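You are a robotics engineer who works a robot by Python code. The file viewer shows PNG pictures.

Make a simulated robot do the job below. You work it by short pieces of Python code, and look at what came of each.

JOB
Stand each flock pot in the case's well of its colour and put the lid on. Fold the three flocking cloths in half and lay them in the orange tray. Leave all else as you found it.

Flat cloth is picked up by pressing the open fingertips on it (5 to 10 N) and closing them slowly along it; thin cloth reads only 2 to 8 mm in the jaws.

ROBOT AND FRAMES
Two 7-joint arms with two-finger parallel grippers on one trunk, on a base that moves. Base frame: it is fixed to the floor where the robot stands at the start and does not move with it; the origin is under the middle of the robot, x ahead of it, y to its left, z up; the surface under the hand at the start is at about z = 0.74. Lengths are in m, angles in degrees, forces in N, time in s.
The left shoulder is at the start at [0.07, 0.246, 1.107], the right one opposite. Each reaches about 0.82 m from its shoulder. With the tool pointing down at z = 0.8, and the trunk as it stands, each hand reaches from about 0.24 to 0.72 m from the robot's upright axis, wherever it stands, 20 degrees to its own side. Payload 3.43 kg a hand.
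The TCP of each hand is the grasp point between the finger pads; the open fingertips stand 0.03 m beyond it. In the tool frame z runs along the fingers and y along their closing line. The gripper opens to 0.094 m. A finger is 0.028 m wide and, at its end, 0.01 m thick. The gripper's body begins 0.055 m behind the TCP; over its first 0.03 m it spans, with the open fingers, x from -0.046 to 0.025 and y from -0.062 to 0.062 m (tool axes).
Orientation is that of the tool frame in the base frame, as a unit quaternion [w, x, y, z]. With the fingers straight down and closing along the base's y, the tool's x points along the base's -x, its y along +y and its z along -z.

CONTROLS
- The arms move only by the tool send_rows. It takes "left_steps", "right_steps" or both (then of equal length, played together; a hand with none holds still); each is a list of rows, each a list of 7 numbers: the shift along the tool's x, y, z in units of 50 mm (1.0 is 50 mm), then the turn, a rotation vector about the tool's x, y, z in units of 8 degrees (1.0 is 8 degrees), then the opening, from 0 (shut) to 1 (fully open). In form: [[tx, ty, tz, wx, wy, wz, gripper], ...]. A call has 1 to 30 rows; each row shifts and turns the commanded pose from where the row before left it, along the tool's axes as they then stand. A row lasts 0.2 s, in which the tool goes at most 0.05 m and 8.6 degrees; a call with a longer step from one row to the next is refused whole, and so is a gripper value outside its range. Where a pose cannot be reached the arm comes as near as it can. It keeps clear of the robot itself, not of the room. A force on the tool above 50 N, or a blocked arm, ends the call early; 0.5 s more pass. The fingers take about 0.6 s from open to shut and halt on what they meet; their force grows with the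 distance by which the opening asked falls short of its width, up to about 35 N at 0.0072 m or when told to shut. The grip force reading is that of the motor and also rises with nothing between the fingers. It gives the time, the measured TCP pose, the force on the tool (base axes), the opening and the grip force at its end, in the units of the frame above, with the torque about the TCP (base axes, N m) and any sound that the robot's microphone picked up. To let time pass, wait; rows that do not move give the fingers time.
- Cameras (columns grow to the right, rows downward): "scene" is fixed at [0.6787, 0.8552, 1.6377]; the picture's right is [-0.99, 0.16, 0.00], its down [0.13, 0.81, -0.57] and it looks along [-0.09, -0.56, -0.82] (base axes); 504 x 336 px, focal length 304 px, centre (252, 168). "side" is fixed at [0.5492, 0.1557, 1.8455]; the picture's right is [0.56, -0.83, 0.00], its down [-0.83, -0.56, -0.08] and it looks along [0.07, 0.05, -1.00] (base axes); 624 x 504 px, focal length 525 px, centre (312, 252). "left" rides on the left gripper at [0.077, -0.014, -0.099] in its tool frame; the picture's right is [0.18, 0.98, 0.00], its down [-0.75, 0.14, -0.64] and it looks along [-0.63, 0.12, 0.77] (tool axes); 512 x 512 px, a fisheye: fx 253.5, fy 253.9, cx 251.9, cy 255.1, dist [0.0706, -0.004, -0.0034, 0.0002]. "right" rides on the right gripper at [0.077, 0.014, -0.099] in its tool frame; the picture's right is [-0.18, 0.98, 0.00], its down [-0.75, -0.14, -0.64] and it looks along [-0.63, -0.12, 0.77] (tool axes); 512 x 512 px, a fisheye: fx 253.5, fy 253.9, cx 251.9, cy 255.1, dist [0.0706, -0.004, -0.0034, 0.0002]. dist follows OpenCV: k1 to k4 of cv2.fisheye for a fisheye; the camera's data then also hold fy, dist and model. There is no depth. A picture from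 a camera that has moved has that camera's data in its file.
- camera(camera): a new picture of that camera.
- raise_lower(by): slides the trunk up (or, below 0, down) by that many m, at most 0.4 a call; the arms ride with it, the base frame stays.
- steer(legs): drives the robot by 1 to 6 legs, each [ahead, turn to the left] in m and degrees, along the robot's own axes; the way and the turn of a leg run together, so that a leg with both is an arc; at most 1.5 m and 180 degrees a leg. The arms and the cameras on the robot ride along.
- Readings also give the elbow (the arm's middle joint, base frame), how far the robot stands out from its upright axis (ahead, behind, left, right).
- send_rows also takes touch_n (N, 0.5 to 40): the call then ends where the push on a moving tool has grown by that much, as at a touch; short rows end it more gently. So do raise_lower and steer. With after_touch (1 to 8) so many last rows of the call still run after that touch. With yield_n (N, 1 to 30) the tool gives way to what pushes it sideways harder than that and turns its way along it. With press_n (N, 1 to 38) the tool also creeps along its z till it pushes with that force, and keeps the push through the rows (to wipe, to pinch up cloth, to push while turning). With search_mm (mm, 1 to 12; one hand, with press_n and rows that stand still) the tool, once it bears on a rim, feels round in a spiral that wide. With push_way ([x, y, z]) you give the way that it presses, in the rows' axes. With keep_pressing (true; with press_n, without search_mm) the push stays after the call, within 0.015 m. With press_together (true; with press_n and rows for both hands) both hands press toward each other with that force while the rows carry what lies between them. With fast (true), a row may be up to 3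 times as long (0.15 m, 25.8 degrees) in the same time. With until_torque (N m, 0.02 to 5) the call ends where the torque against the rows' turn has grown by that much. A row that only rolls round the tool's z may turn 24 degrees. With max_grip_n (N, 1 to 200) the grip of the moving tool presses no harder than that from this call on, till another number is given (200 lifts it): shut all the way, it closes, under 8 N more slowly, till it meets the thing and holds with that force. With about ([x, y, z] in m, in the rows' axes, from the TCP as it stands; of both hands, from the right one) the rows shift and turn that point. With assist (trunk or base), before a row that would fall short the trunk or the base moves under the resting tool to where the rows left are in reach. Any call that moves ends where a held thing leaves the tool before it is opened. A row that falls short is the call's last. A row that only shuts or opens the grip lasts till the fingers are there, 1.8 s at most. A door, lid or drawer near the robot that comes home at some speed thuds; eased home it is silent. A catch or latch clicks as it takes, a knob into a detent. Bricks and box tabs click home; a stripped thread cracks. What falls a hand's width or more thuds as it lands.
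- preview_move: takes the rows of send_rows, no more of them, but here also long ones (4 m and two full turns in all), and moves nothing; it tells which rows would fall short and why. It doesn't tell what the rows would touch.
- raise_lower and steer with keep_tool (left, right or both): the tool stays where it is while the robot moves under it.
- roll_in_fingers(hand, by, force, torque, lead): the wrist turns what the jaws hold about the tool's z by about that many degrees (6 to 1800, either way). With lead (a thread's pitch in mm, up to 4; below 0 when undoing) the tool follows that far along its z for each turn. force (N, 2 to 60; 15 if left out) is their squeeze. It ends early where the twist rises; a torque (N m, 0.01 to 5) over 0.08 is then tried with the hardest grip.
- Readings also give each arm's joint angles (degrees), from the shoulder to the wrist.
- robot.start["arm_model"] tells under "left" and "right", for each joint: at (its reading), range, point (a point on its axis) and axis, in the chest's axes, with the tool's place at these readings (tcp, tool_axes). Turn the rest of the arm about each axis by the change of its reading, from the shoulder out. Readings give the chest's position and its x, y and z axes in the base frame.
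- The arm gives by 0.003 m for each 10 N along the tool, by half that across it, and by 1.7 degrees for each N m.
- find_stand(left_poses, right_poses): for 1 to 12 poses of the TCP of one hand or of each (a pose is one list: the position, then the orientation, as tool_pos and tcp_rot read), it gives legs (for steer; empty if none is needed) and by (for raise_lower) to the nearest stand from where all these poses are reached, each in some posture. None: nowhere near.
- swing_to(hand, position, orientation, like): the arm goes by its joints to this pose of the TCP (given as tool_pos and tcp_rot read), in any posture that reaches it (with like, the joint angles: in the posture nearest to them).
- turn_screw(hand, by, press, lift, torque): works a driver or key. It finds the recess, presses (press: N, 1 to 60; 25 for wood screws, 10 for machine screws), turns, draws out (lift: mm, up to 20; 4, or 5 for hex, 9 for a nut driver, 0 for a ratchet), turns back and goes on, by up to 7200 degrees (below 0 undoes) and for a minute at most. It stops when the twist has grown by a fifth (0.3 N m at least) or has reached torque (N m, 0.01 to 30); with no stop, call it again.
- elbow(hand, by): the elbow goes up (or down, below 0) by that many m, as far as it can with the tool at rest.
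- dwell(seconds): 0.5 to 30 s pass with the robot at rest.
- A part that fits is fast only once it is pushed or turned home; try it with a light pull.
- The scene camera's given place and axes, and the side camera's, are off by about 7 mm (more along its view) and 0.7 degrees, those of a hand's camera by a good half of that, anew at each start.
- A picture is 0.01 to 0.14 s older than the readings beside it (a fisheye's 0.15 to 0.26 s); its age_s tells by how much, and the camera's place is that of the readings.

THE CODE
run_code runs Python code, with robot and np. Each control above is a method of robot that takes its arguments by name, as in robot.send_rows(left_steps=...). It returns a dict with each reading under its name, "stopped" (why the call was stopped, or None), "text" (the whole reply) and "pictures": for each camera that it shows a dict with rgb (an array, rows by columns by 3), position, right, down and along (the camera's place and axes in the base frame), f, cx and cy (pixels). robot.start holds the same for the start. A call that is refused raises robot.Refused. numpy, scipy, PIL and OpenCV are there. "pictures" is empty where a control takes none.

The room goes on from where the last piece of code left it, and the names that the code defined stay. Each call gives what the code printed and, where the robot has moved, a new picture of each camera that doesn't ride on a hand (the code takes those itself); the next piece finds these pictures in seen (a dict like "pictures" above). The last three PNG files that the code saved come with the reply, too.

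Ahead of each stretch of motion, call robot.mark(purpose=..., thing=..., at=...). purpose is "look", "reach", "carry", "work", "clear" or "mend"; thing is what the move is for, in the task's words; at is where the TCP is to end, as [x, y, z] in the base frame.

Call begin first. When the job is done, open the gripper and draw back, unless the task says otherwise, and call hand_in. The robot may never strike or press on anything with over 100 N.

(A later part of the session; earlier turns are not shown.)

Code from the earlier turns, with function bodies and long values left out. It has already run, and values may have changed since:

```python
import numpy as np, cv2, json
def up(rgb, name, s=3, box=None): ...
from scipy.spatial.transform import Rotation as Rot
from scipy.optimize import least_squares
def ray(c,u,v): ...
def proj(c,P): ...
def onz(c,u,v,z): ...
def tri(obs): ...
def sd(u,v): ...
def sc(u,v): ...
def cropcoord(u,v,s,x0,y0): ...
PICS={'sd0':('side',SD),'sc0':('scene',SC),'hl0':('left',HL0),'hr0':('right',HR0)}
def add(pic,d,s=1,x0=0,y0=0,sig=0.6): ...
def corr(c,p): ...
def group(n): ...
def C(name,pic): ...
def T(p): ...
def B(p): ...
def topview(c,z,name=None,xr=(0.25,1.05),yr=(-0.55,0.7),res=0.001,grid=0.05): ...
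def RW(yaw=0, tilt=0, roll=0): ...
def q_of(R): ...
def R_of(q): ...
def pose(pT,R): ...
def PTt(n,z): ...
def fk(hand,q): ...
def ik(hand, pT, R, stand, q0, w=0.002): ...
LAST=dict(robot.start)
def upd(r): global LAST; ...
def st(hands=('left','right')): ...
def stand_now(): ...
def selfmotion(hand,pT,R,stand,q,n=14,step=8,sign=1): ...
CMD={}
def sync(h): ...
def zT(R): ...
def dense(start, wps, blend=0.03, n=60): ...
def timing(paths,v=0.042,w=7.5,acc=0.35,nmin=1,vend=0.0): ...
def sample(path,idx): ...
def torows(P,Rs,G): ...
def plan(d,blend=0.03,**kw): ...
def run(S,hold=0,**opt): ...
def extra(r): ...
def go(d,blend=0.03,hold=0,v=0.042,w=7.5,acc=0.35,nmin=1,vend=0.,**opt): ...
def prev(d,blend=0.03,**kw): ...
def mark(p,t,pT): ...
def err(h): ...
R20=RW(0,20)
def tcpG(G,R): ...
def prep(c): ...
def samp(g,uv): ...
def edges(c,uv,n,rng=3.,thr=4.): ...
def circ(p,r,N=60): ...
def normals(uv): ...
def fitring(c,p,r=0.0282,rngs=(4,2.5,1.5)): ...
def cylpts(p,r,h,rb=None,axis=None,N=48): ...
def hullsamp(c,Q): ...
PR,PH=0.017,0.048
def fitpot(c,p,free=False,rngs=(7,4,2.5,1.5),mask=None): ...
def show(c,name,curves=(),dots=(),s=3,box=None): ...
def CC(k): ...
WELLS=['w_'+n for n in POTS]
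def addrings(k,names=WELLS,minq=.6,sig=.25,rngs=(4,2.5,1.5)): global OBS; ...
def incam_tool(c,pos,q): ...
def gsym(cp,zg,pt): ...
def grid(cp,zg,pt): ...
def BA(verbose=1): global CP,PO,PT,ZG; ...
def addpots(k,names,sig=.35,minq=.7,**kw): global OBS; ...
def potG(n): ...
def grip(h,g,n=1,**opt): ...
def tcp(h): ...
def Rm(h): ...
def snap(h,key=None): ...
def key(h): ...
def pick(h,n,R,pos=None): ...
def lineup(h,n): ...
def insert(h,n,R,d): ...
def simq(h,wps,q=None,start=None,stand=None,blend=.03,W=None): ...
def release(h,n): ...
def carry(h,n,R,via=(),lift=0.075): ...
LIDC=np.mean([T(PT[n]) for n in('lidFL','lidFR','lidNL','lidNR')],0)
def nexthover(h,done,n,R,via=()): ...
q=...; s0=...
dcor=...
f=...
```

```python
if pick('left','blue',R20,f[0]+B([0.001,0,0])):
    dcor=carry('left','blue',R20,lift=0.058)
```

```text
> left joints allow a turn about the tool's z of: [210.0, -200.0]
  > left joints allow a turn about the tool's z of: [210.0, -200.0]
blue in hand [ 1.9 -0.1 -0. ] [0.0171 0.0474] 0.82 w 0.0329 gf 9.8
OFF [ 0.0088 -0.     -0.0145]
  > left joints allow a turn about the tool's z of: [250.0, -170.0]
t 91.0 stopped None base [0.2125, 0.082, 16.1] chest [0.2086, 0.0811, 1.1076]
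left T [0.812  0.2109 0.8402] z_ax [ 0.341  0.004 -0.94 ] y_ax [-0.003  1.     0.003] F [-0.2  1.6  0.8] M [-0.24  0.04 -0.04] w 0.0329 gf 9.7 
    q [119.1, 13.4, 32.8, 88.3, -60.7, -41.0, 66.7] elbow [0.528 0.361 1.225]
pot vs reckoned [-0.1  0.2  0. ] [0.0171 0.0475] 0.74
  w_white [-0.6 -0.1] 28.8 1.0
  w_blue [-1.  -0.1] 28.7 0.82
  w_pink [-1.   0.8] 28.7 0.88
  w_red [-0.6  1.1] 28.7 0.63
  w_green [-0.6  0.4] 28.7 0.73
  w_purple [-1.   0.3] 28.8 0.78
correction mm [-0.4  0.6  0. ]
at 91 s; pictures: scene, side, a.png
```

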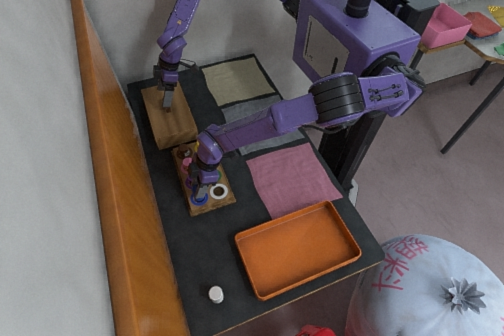

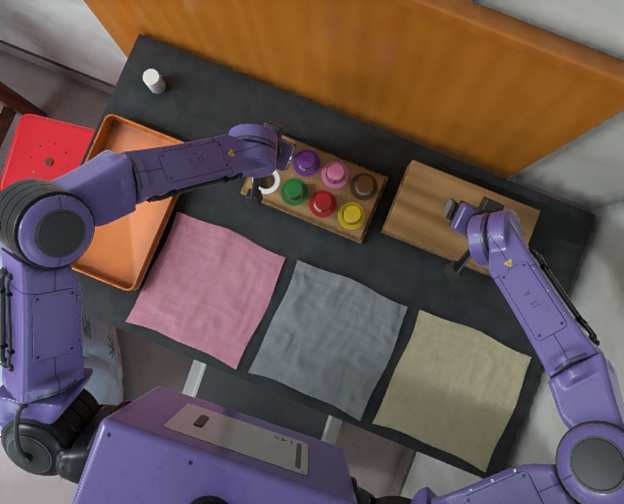

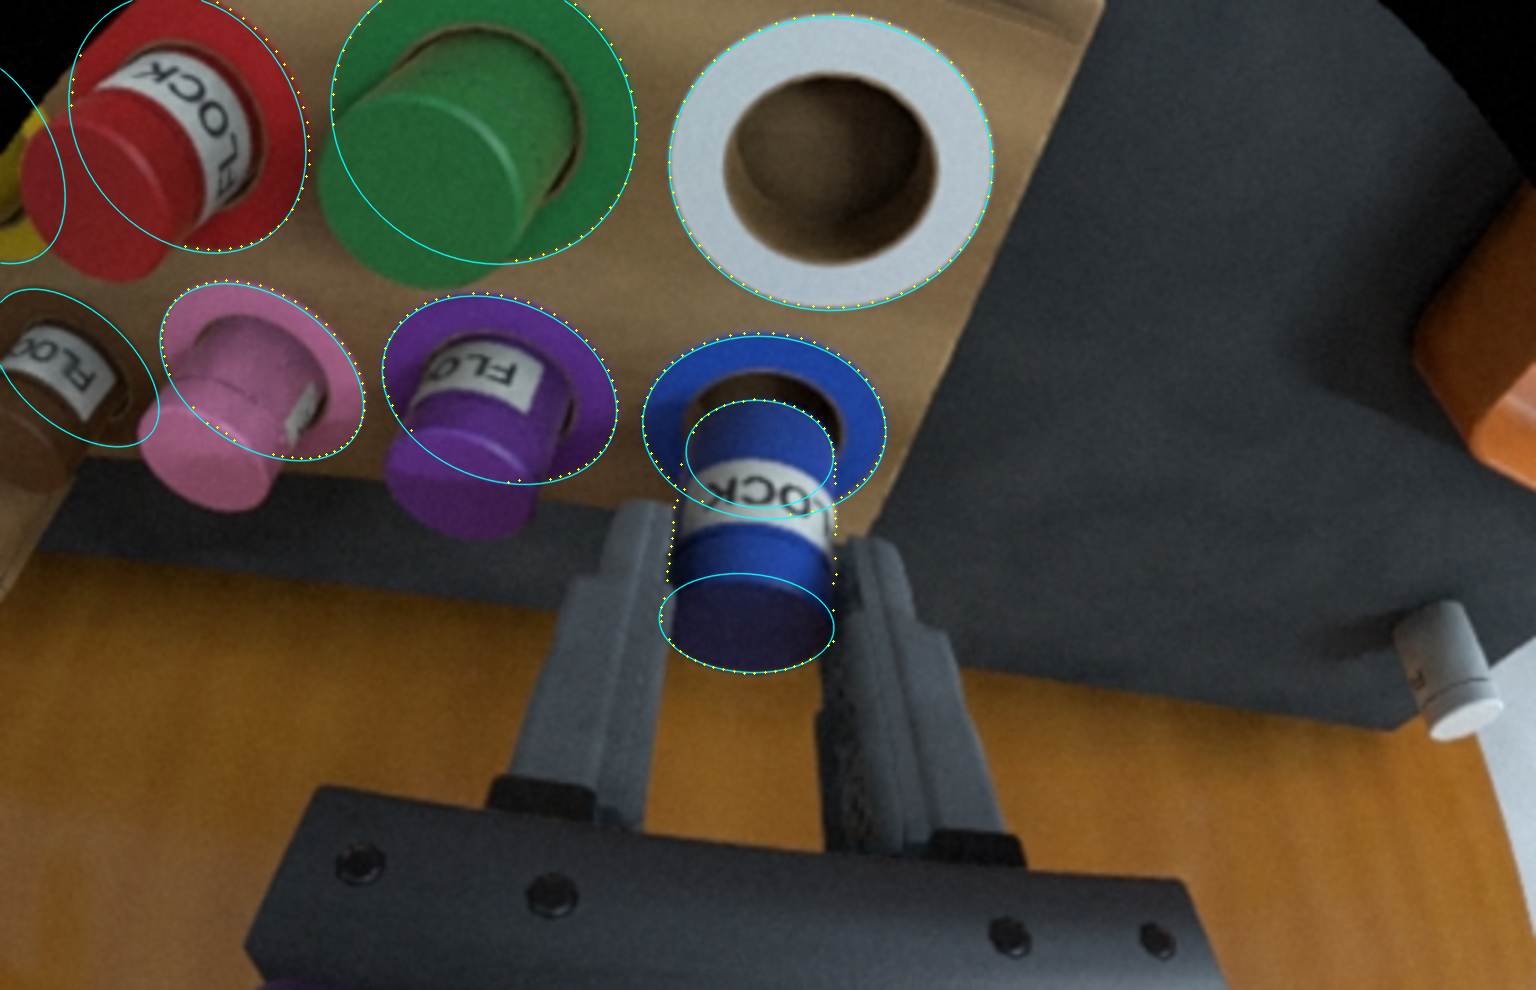

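```python
if insert('left','blue',R20,dcor):
    f=nexthover('left','blue','white',R20)
```

```text
STOPPED stopped in row 7 (left hand): the force on the tool changed by as much as was asked; the commanded pose now lies on the row's line, as far along as the tool got
  > left joints allow a turn about the tool's z of: [240.0, -170.0]
  > stopped in row 7 (left hand): the force on the tool changed by as much as was asked; the commanded pose now lies on the row's line, as far along as the tool got
pot top [0.8207 0.2121 0.8015] F [-0.9  2.3  1.1] w 0.0329
  > left joints allow a turn about the tool's z of: [240.0, -170.0]
  > left joints allow a turn about the tool's z of: [190.0, -200.0]
t 96.7 stopped None base [0.2124, 0.082, 16.1] chest [0.2085, 0.081, 1.108]
left T [0.8526 0.5107 0.8377] z_ax [ 0.34  -0.006 -0.94 ] y_ax [ 0.003  1.    -0.006] F [-0.6  1.5  0.8] M [-0.24 -0.01 -0.04] w 0.0559 gf 0.0 
    q [106.3, 42.4, 39.1, 60.2, -43.0, -51.3, 13.1] elbow [0.481 0.487 1.149]
hl29 white [-1.0726 -0.0591 -0.0015] (array([0.0169, 0.0466]), np.float64(0.9878048780487805))
at 97 s; pictures: scene, side, a.png
```

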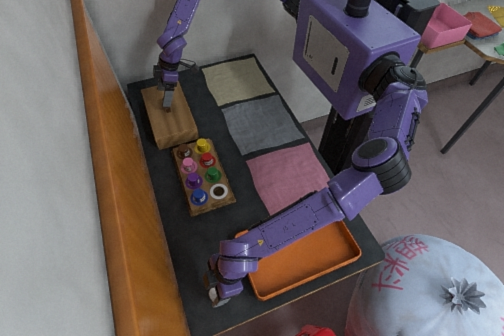

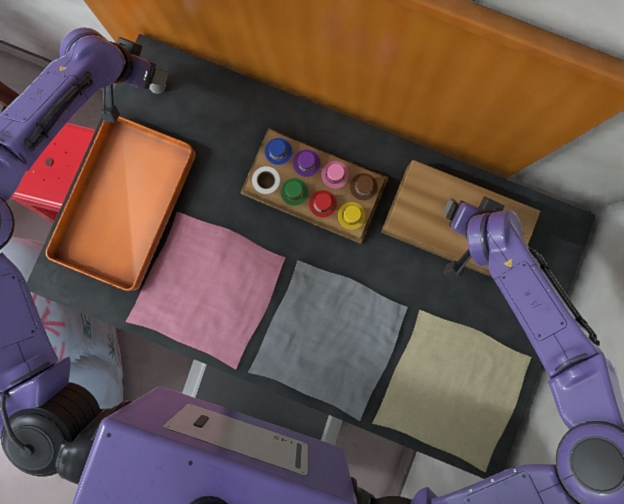

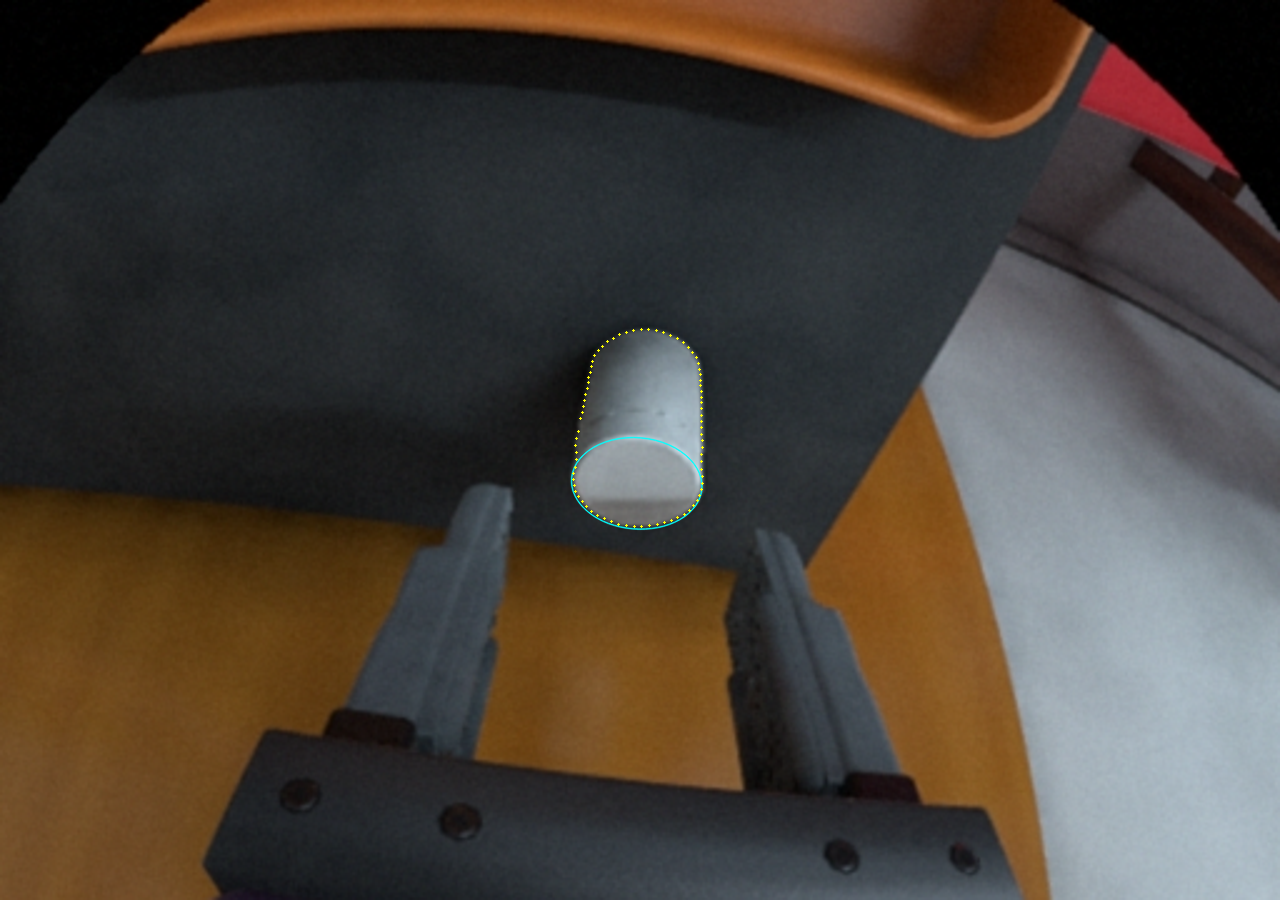

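```python
if pick('left','white',R20,f[0]+B([0.001,0,0])):
    dcor=carry('left','white',R20,lift=0.066)
```

```text
> left joints allow a turn about the tool's z of: [190.0, -200.0]
  > left joints allow a turn about the tool's z of: [190.0, -200.0]
white in hand [1.1 0.3 0. ] [0.0172 0.0476] 0.84 w 0.0329 gf 10.3
OFF [ 0.0089 -0.     -0.0151]
  > left joints allow a turn about the tool's z of: [260.0, -160.0]
t 102.7 stopped None base [0.2124, 0.082, 16.1] chest [0.2085, 0.0806, 1.1077]
left T [0.7468 0.2101 0.8405] z_ax [ 0.341  0.004 -0.94 ] y_ax [-0.005  1.     0.003] F [-0.8  1.5  0.4] M [-0.21 -0.06 -0.05] w 0.0329 gf 10.1 
    q [127.6, 14.2, 28.6, 105.2, -72.1, -35.5, 81.0] elbow [0.507 0.365 1.26 ]
pot vs reckoned [-0.4  0.2  0. ] [0.017  0.0482] 0.81
  w_white [-0.5 -0.8] 29.0 0.78
  w_brown [-0.5 -0.6] 28.6 0.7
  w_pink [-0.5 -0.8] 28.9 0.68
  w_red [-0.5 -0.8] 28.8 0.83
  w_green [-0.5 -0.8] 28.8 0.83
correction mm [-0.6  0.6  0. ]
at 103 s; pictures: scene, side, a.png
```

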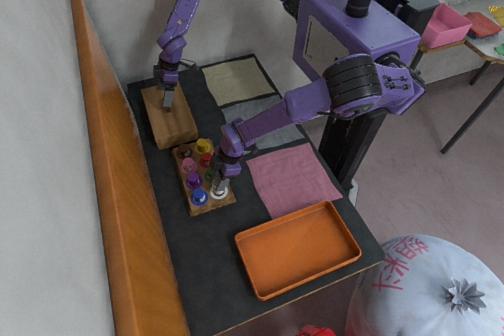

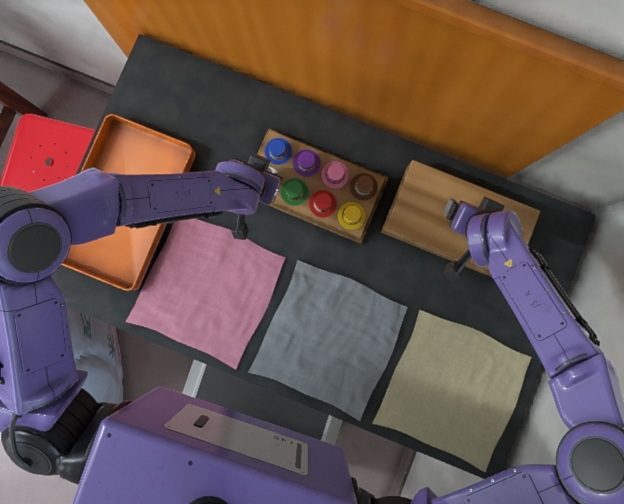

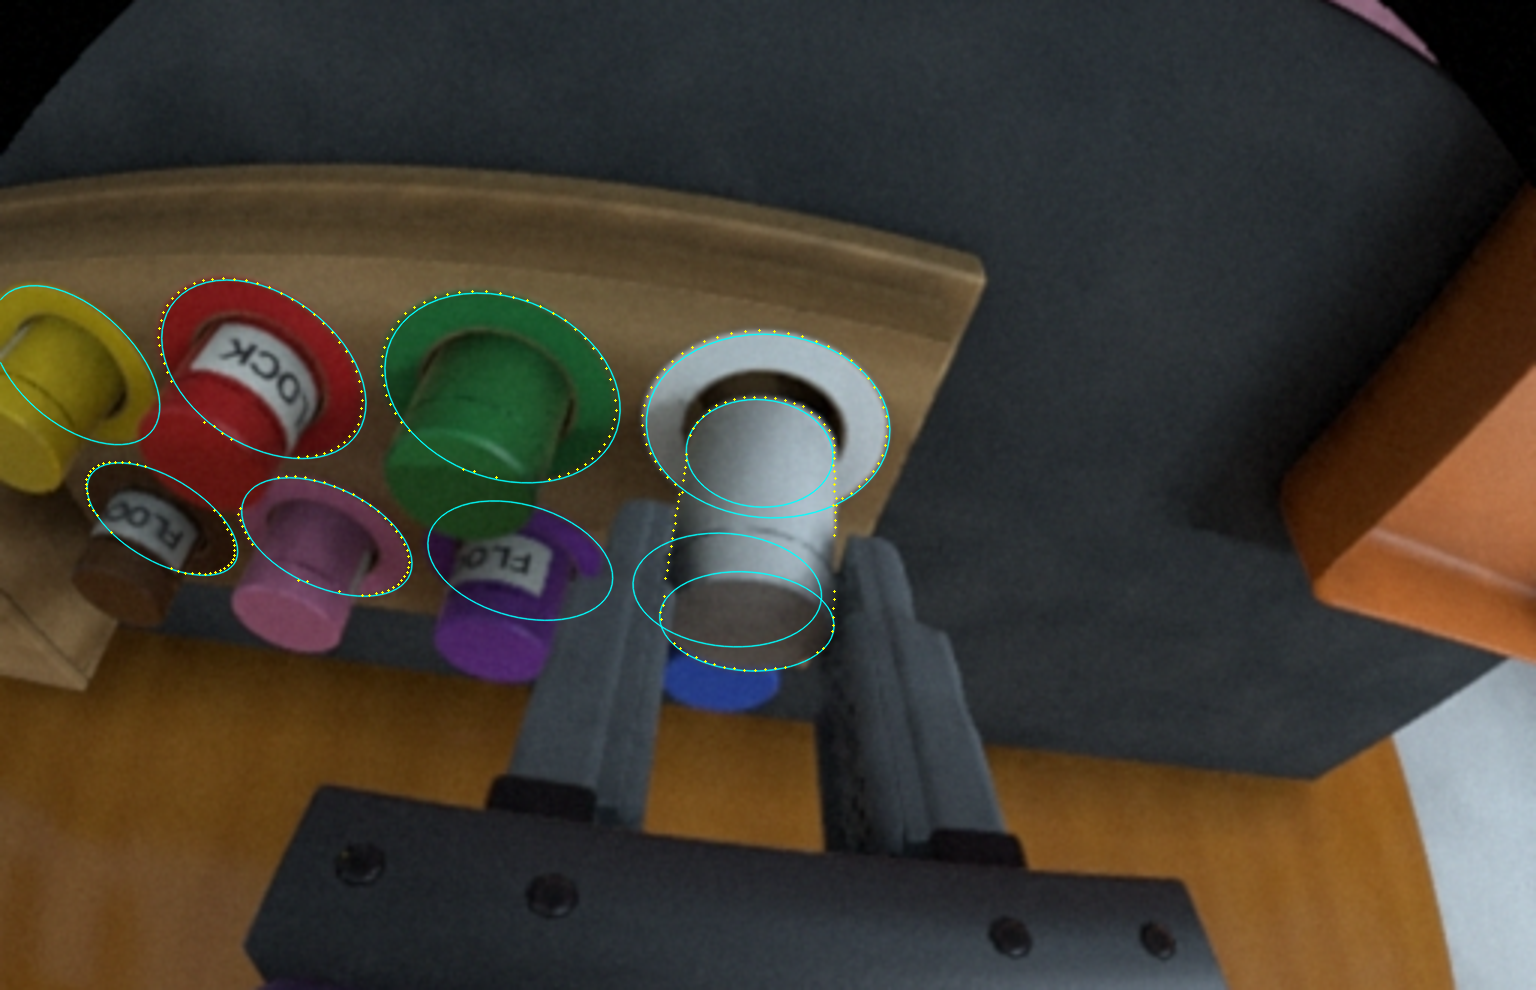

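```python
ok=insert('left','white',R20,dcor); print(ok)
kr=key('right'); snap('right',kr); print(kr, [k for k in PICS])
def boxpts(cx,cy,yaw,lx,ly,z0,z1):
    Rz=Rot.from_euler('z',np.radians(yaw)); Q=np.array([[sx*lx/2,sy*ly/2,z] for z in(z0,z1) for sx,sy in((-1,-1),(-1,1),(1,1),(1,-1))])
    return B(Rz.apply(Q)+[cx,cy,0])   # 0 NR,1 NL,2 FL,3 FR bottom; 4..7 top
EDG=[(0,1),(1,2),(2,3),(3,0),(4,5),(5,6),(6,7),(7,4),(0,4),(1,5),(2,6),(3,7)]
def boxcurves(Q,ed=EDG): 
    out=[]
    for a,b in ed:
        l=Q[a]+np.linspace(0,1,16)[:,None]*(Q[b]-Q[a]); out.append(np.vstack([l,l[::-1]]))
    return out
WC=np.mean([T(PT[w]) for w in WELLS],0); print('case centre',WC)
lid=[LIDC[0]-.001,LIDC[1],0.55,0.151,0.2765,0.742,0.8016]
knob=[lid[0],lid[1],lid[2],0.018,0.056,0.8016,0.8236]
blk=[WC[0],WC[1],0.0,0.132,0.258,0.753,0.7706]; plate=[WC[0],WC[1],0,0.151,0.2765,0.742,0.753]
cur=boxcurves(boxpts(*lid))+boxcurves(boxpts(*knob))+boxcurves(boxpts(*blk))+boxcurves(boxpts(*plate))
show(CC(kr),'a.png',cur,[],3,(0,0,512,300)); show(CC('hl22'),'b.png',cur,[],3,(0,60,512,330)); show(CC('hr5'),'c.png',cur,[],3,(0,50,512,330));
```

```text
STOPPED stopped in row 7 (left hand): the force on the tool changed by as much as was asked; the commanded pose now lies on the row's line, as far along as the tool got
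  > left joints allow a turn about the tool's z of: [260.0, -170.0]
  > stopped in row 7 (left hand): the force on the tool changed by as much as was asked; the commanded pose now lies on the row's line, as far along as the tool got
pot top [0.7553 0.2112 0.8015] F [-0.5  1.7  1.3] w 0.0329
True
hr32 ['sd0', 'sc0', 'hl0', 'hr0', 'hl1', 'hr1', 'hr2', 'tl', 'tr', 'hr4', 'hr5', 'hr7', 'hr8', 'hr11', 'hr12', 'hrx', 'hr13', 'hr14', 'hr15', 'hr16', 'hr17', 'hr18', 'hl19', 'hr20', 'hl21', 'hl22', 'hl23', 'hl24', 'hl25', 'hl26', 'hl27', 'hl28', 'hl29', 'hl30', 'hl31', 'hr32']
case centre [0.7883 0.1154 0.7706]
at 105 s; pictures: scene, side, a.png, b.png, c.png
```

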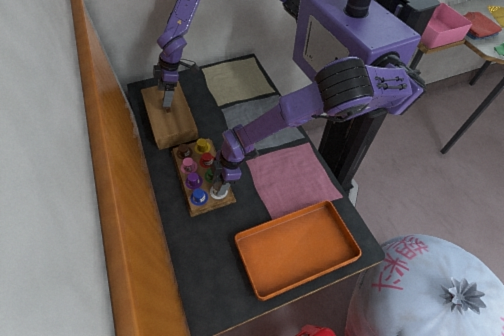

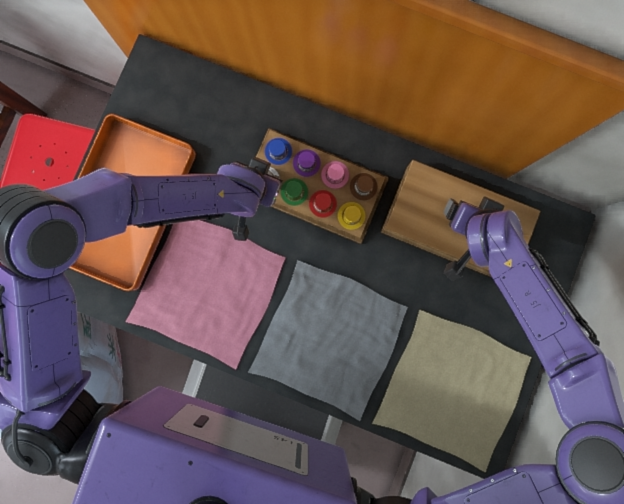

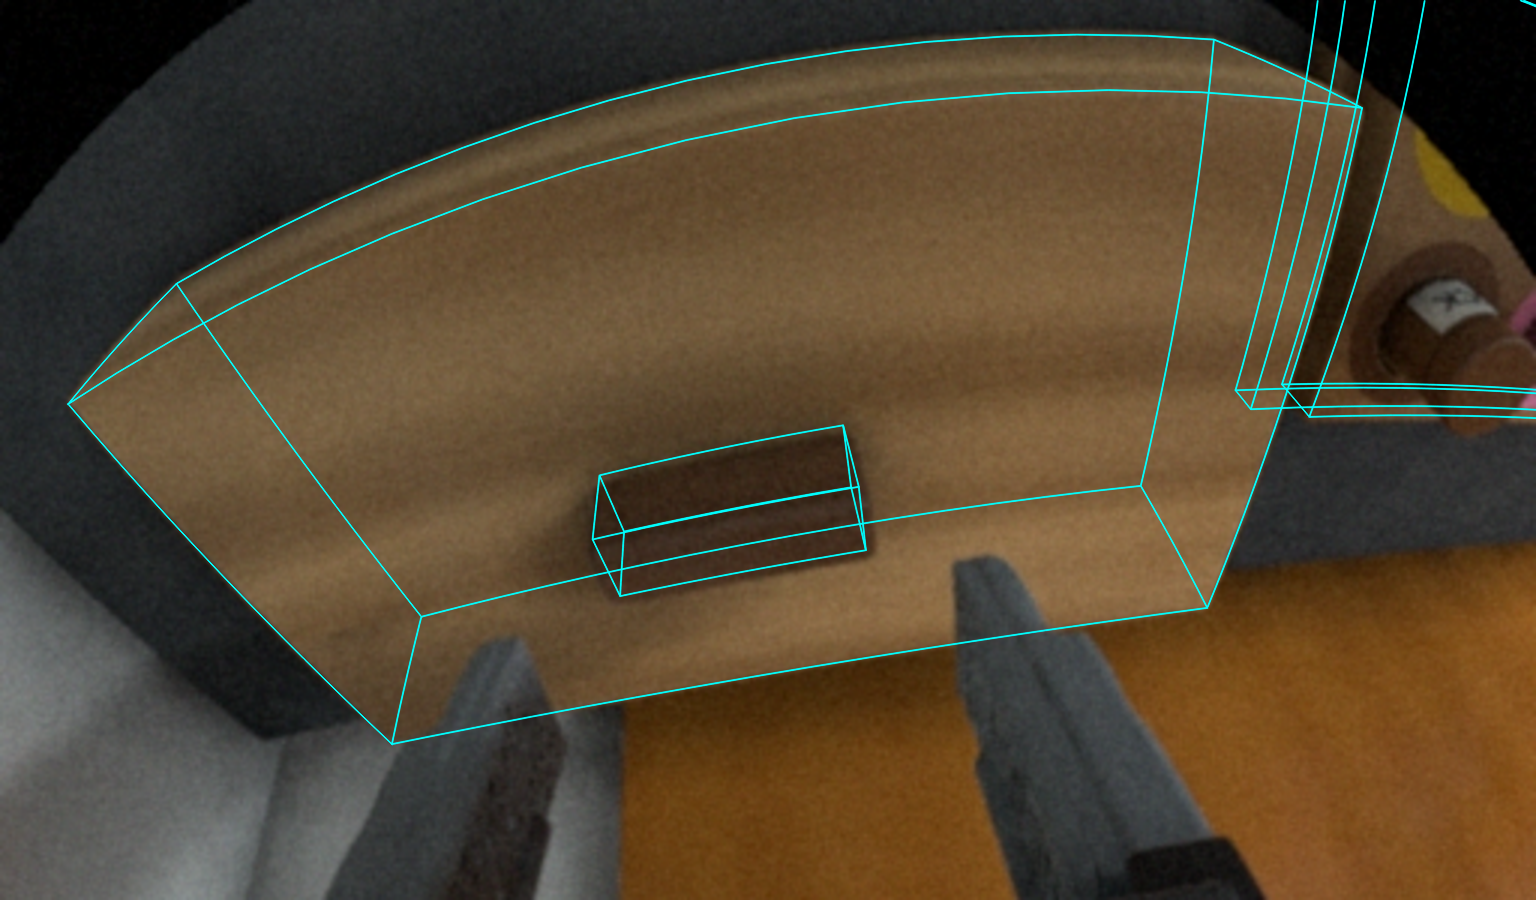

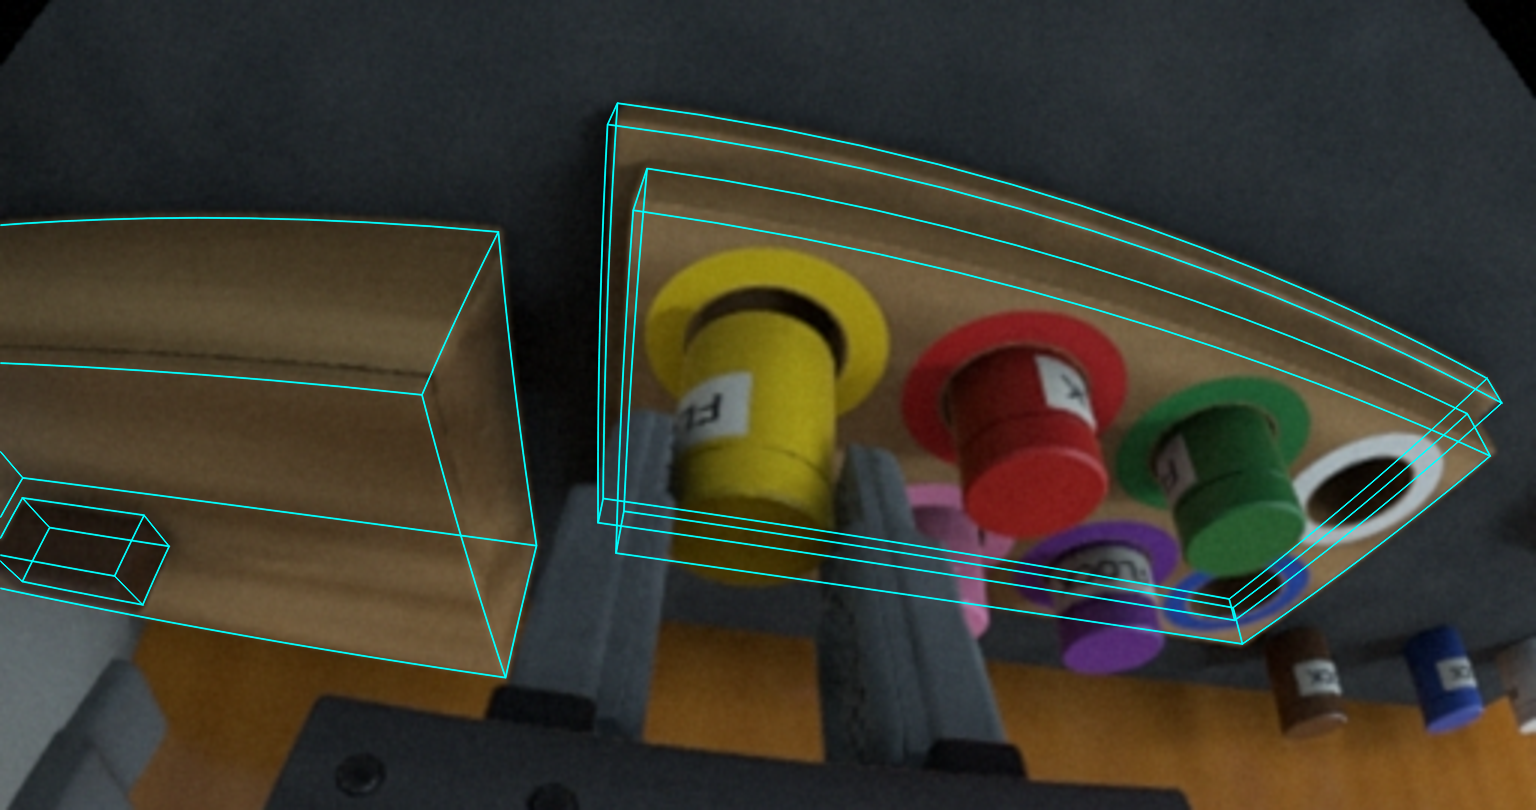

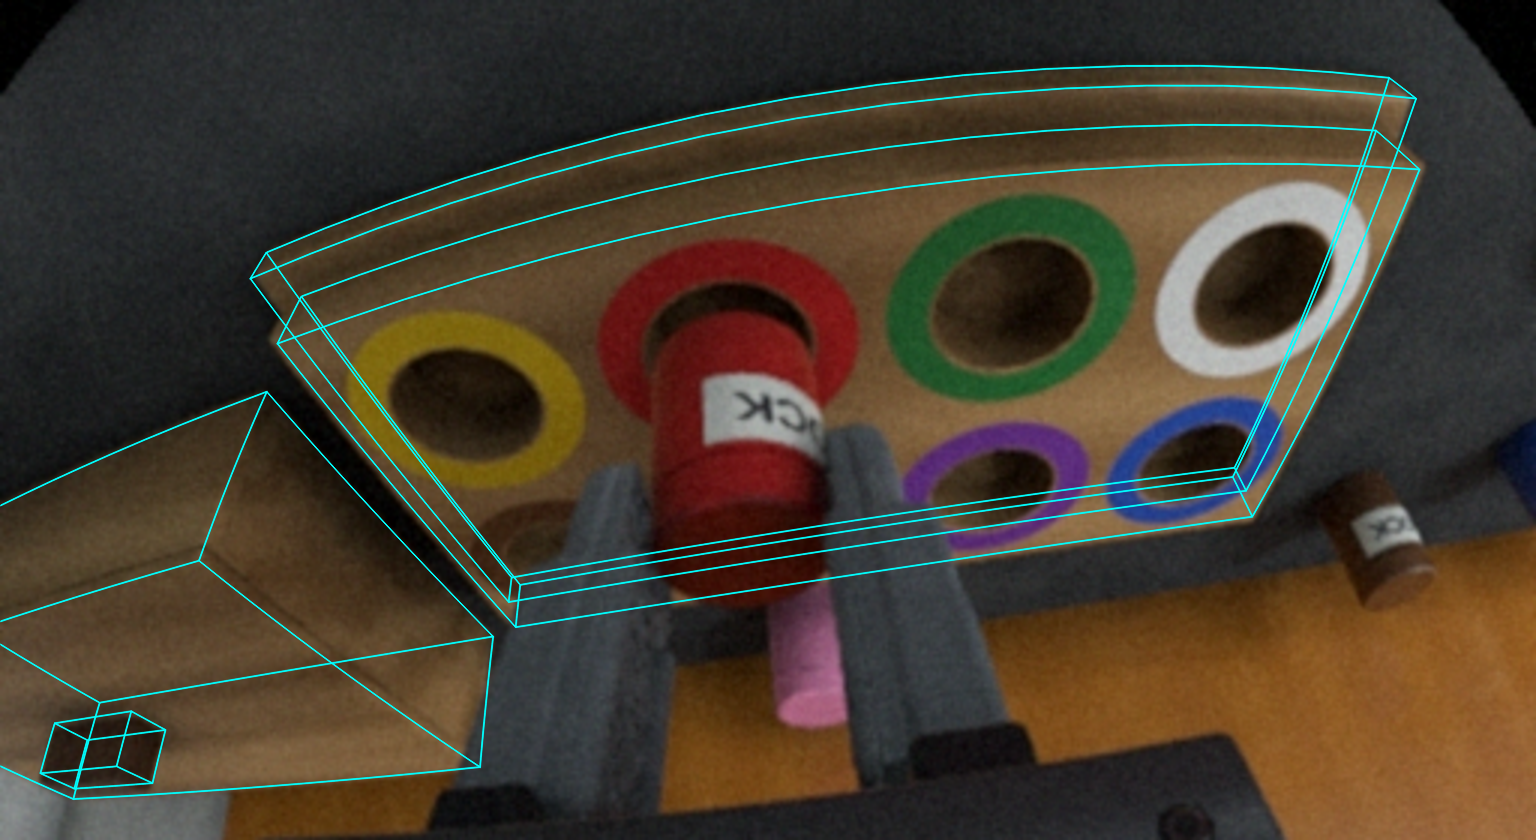

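```python
def fitbox(c,par,ed,free=(1,1,100,1e-5,1e-5,1e-5,1e-5),rngs=(4,2.5,1.5),tilt=None,n=30,mask=None,thr=4):
    x0=np.array(list(par)+[0,0],float); x=x0.copy(); sg=np.array(list(free)+list(tilt or (1e-4,1e-4)))
    t=np.linspace(.06,.94,n)[:,None]
    def P(x,dt=0):
        Q=boxpts(*x[:7]); o=Q.mean(0); Q=o+Rot.from_rotvec(B([np.radians(x[7]),np.radians(x[8]),0])).apply(Q-o)
        return proj(c,np.vstack([Q[a]+(t+dt)*(Q[b]-Q[a]) for a,b in ed]))
    for rng in rngs:
        uv=P(x); tg=P(x,.005)-uv; tg/=np.linalg.norm(tg,axis=1)[:,None]; nn=np.stack([tg[:,1],-tg[:,0]],1)
        e,ok=edges(c,uv,nn,rng,thr=thr)
        if mask is not None: ok&=mask(uv)
        s=least_squares(lambda y:np.r_[((P(y)-e)*nn).sum(1)[ok],(y-x0)/sg],x,loss='cauchy',f_scale=rng/4,x_scale=[.001,.001,.3,.001,.001,.001,.001,.3,.3]); x=s.x
    good=np.abs(s.fun[:-9])<.8
    return x,good.sum()/len(uv),e[ok][good]
LED=[(0,1),(5,6),(6,7),(7,4)]
x,qy,D=fitbox(CC('hr32'),lid,LED,free=(1,1,100,.002,.002,1e-5,.001)); print('lid',x,qy); lid=list(x[:7])
for k in('sd0',): x,qy,_=fitbox(CC(k),lid,[(0,1),(1,2),(6,7),(7,4)],rngs=(2,1.5)); print(k,x,qy)
u=T(PT['w_blue']+PT['w_white']-PT['w_brown']-PT['w_yellow']); CYAW=np.degrees(np.arctan2(-u[0],u[1])); print('case yaw',CYAW)
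p0=release('left','white')
Rl=RW(-20,20)
mark('clear','white flock pot',[0.64,0.37,0.90])
go({'left':[([p0[0]-0.003,p0[1],0.875],R20,0.48),([0.64,0.37,0.90],Rl,0.9)]},blend=0.03)
sync('right'); Rg=RW(lid[2],20); tg=tcpG([lid[0],lid[1],lid[6]+0.015],Rg)
mark('reach',"the lid's knob",tg)
go({'right':[(tg,Rg,0.85)]},v=0.025)
grip('right',0.0,max_grip_n=30); st()
kr=key('right'); snap('right',kr); c=CC(kr); print(kr)
x,qy,D=fitbox(c,lid,LED,free=(1,1,100,1e-5,1e-5,1e-5,1e-5)); print('lid',x,qy)
show(c,'a.png',boxcurves(boxpts(*x[:7])),[D],3,(0,0,512,360));
```

```text
lid [ 0.8288 -0.1897  0.4988  0.1521  0.2766  0.742   0.8018 -0.      0.    ] 0.9333333333333333
sd0 [ 0.8289 -0.189   0.6095  0.1521  0.2766  0.742   0.8018 -0.      0.    ] 1.0
case yaw -0.018405798313844125
  > left joints allow a turn about the tool's z of: [260.0, -170.0]
  > left joints allow a turn about the tool's z of: [210.0, -260.0]
  > right joints allow a turn about the tool's z of: [310.0, -30.0]
  > right joints allow a turn about the tool's z of: [310.0, -30.0]
t 109.6 stopped None base [0.2125, 0.082, 16.1] chest [0.2082, 0.081, 1.1078]
left T [0.6398 0.3706 0.8994] z_ax [ 0.321 -0.117 -0.94 ] y_ax [0.344 0.939 0.   ] F [-0.7  0.6  0.8] M [-0.08 -0.04  0.  ] w 0.0846 gf 0.0 
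    q [162.3, 58.2, 2.8, 128.8, -71.1, -46.2, 33.5] elbow [0.327 0.539 1.245]
right T [ 0.8208 -0.1898  0.8383] z_ax [ 0.344  0.001 -0.939] y_ax [-0.01   1.    -0.003] F [-1.2 -0.5 -1.2] M [ 0.01 -0.15 -0.06] w 0.0596 gf 28.6 
    q [124.1, 35.0, 26.8, 97.8, 86.6, 41.6, -134.7] elbow [ 0.537 -0.34   1.223]
hr33
lid [ 0.8288 -0.19    0.3845  0.1521  0.2766  0.742   0.8018  0.      0.    ] 0.8833333333333333
at 110 s; pictures: scene, side, a.png
```

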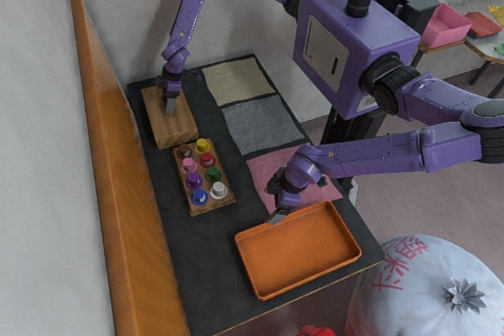

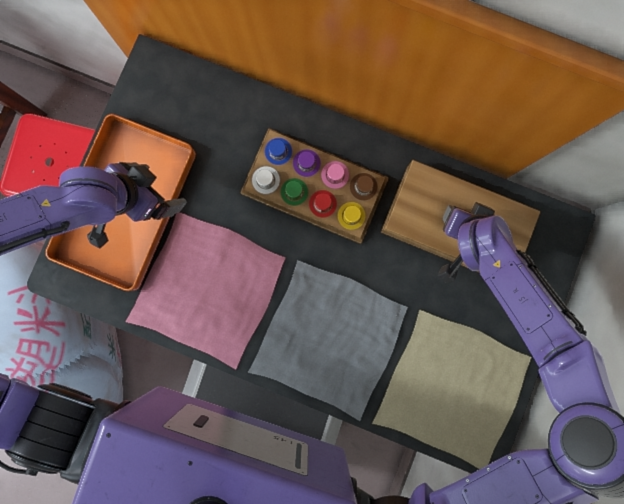

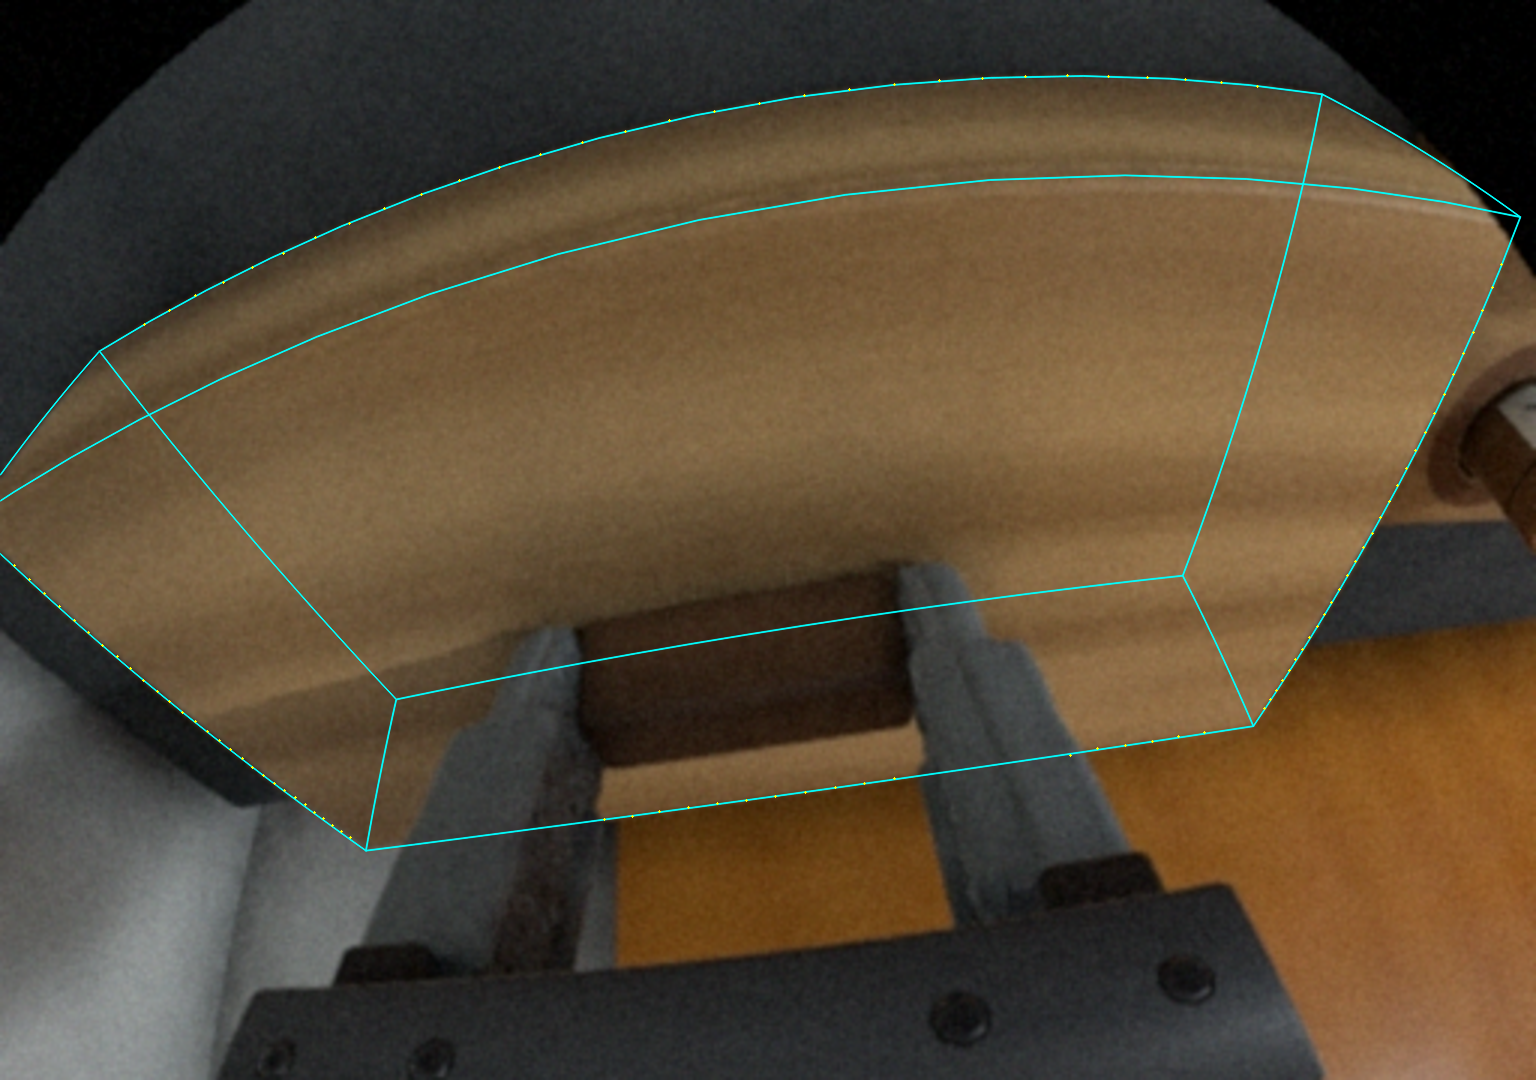

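```python
lid=list(x[:7]); p0=tcp('right'); R0=Rm('right'); sync('right')
LOFF=R0.inv().apply(B(np.array([lid[0],lid[1],lid[5]])-p0))   # lid's bottom centre in the tool frame
Rc=Rot.from_euler('z',np.radians(CYAW-0.45))*R0
def lidtcp(z,R=None): 
    R=R or Rc; return np.array([WC[0],WC[1],z])-T(R.apply(LOFF))
F0=np.array(LAST['right_contact_force'])
mark('carry','lid',lidtcp(0.753))
go({'right':[(p0+[0,0,0.082],R0),(lidtcp(0.824),Rc),(lidtcp(0.780),Rc)]},blend=[0.025,0.014],v=0.035,acc=0.25,hold=2)
st(['right']); print(err('right'))
def lidnow():
    b=tcp('right')+T(Rm('right').apply(LOFF)); rv=T(np.degrees((Rm('right')*R0.inv()).as_rotvec()))
    return [b[0],b[1],0.45+rv[2],lid[3],lid[4],b[2],b[2]+0.0598],rv
L1,rv=lidnow(); print(np.array(L1),rv)
kr=key('right'); snap('right',kr); kl=key('left'); snap('left',kl); print(kr,kl)
blk=[WC[0],WC[1],0.0,0.135,0.261,0.753,0.7706]; plate=[WC[0],WC[1],0,0.152,0.2766,0.742,0.753]
x,qy,D=fitbox(CC(kr),L1,LED,tilt=(3,3)); print('lid',x,qy)
show(CC(kr),'a.png',boxcurves(boxpts(*L1),LED)+boxcurves(boxpts(*plate),[(0,1)]),[D],3,(0,0,512,330))
show(CC(kl),'b.png',boxcurves(boxpts(*L1),[(0,1),(1,2),(1,5),(2,6),(4,5),(5,6)])+boxcurves(boxpts(*plate),[(0,1),(1,2)]),[],4,(60,150,420,370));
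```

```text
> right joints allow a turn about the tool's z of: [290.0, -50.0]
t 113.5 stopped None base [0.2124, 0.082, 16.1] chest [0.2088, 0.0812, 1.107]
right T [0.7815 0.1156 0.8766] z_ax [ 0.342  0.001 -0.94 ] y_ax [-0.006  1.    -0.002] F [ 1. -0. -4.] M [0.02 0.12 0.03] w 0.0596 gf 28.8 
    q [117.8, -5.1, 45.7, 79.3, 94.4, 58.3, -118.1] elbow [ 0.568 -0.135  1.222]
(array([ 1.222 , -0.0972,  0.3   ]), array([0.053 , 0.1279, 0.2342]))
[0.7893 0.1154 0.2158 0.1521 0.2766 0.7803 0.8401] [ 0.0525  0.1281 -0.2342]
hr34 hl35
lid [0.7888 0.1004 1.3411 0.1521 0.2766 0.7803 0.8401 5.3795 1.401 ] 0.6166666666666667
at 113 s; pictures: scene, side, a.png, b.png
```

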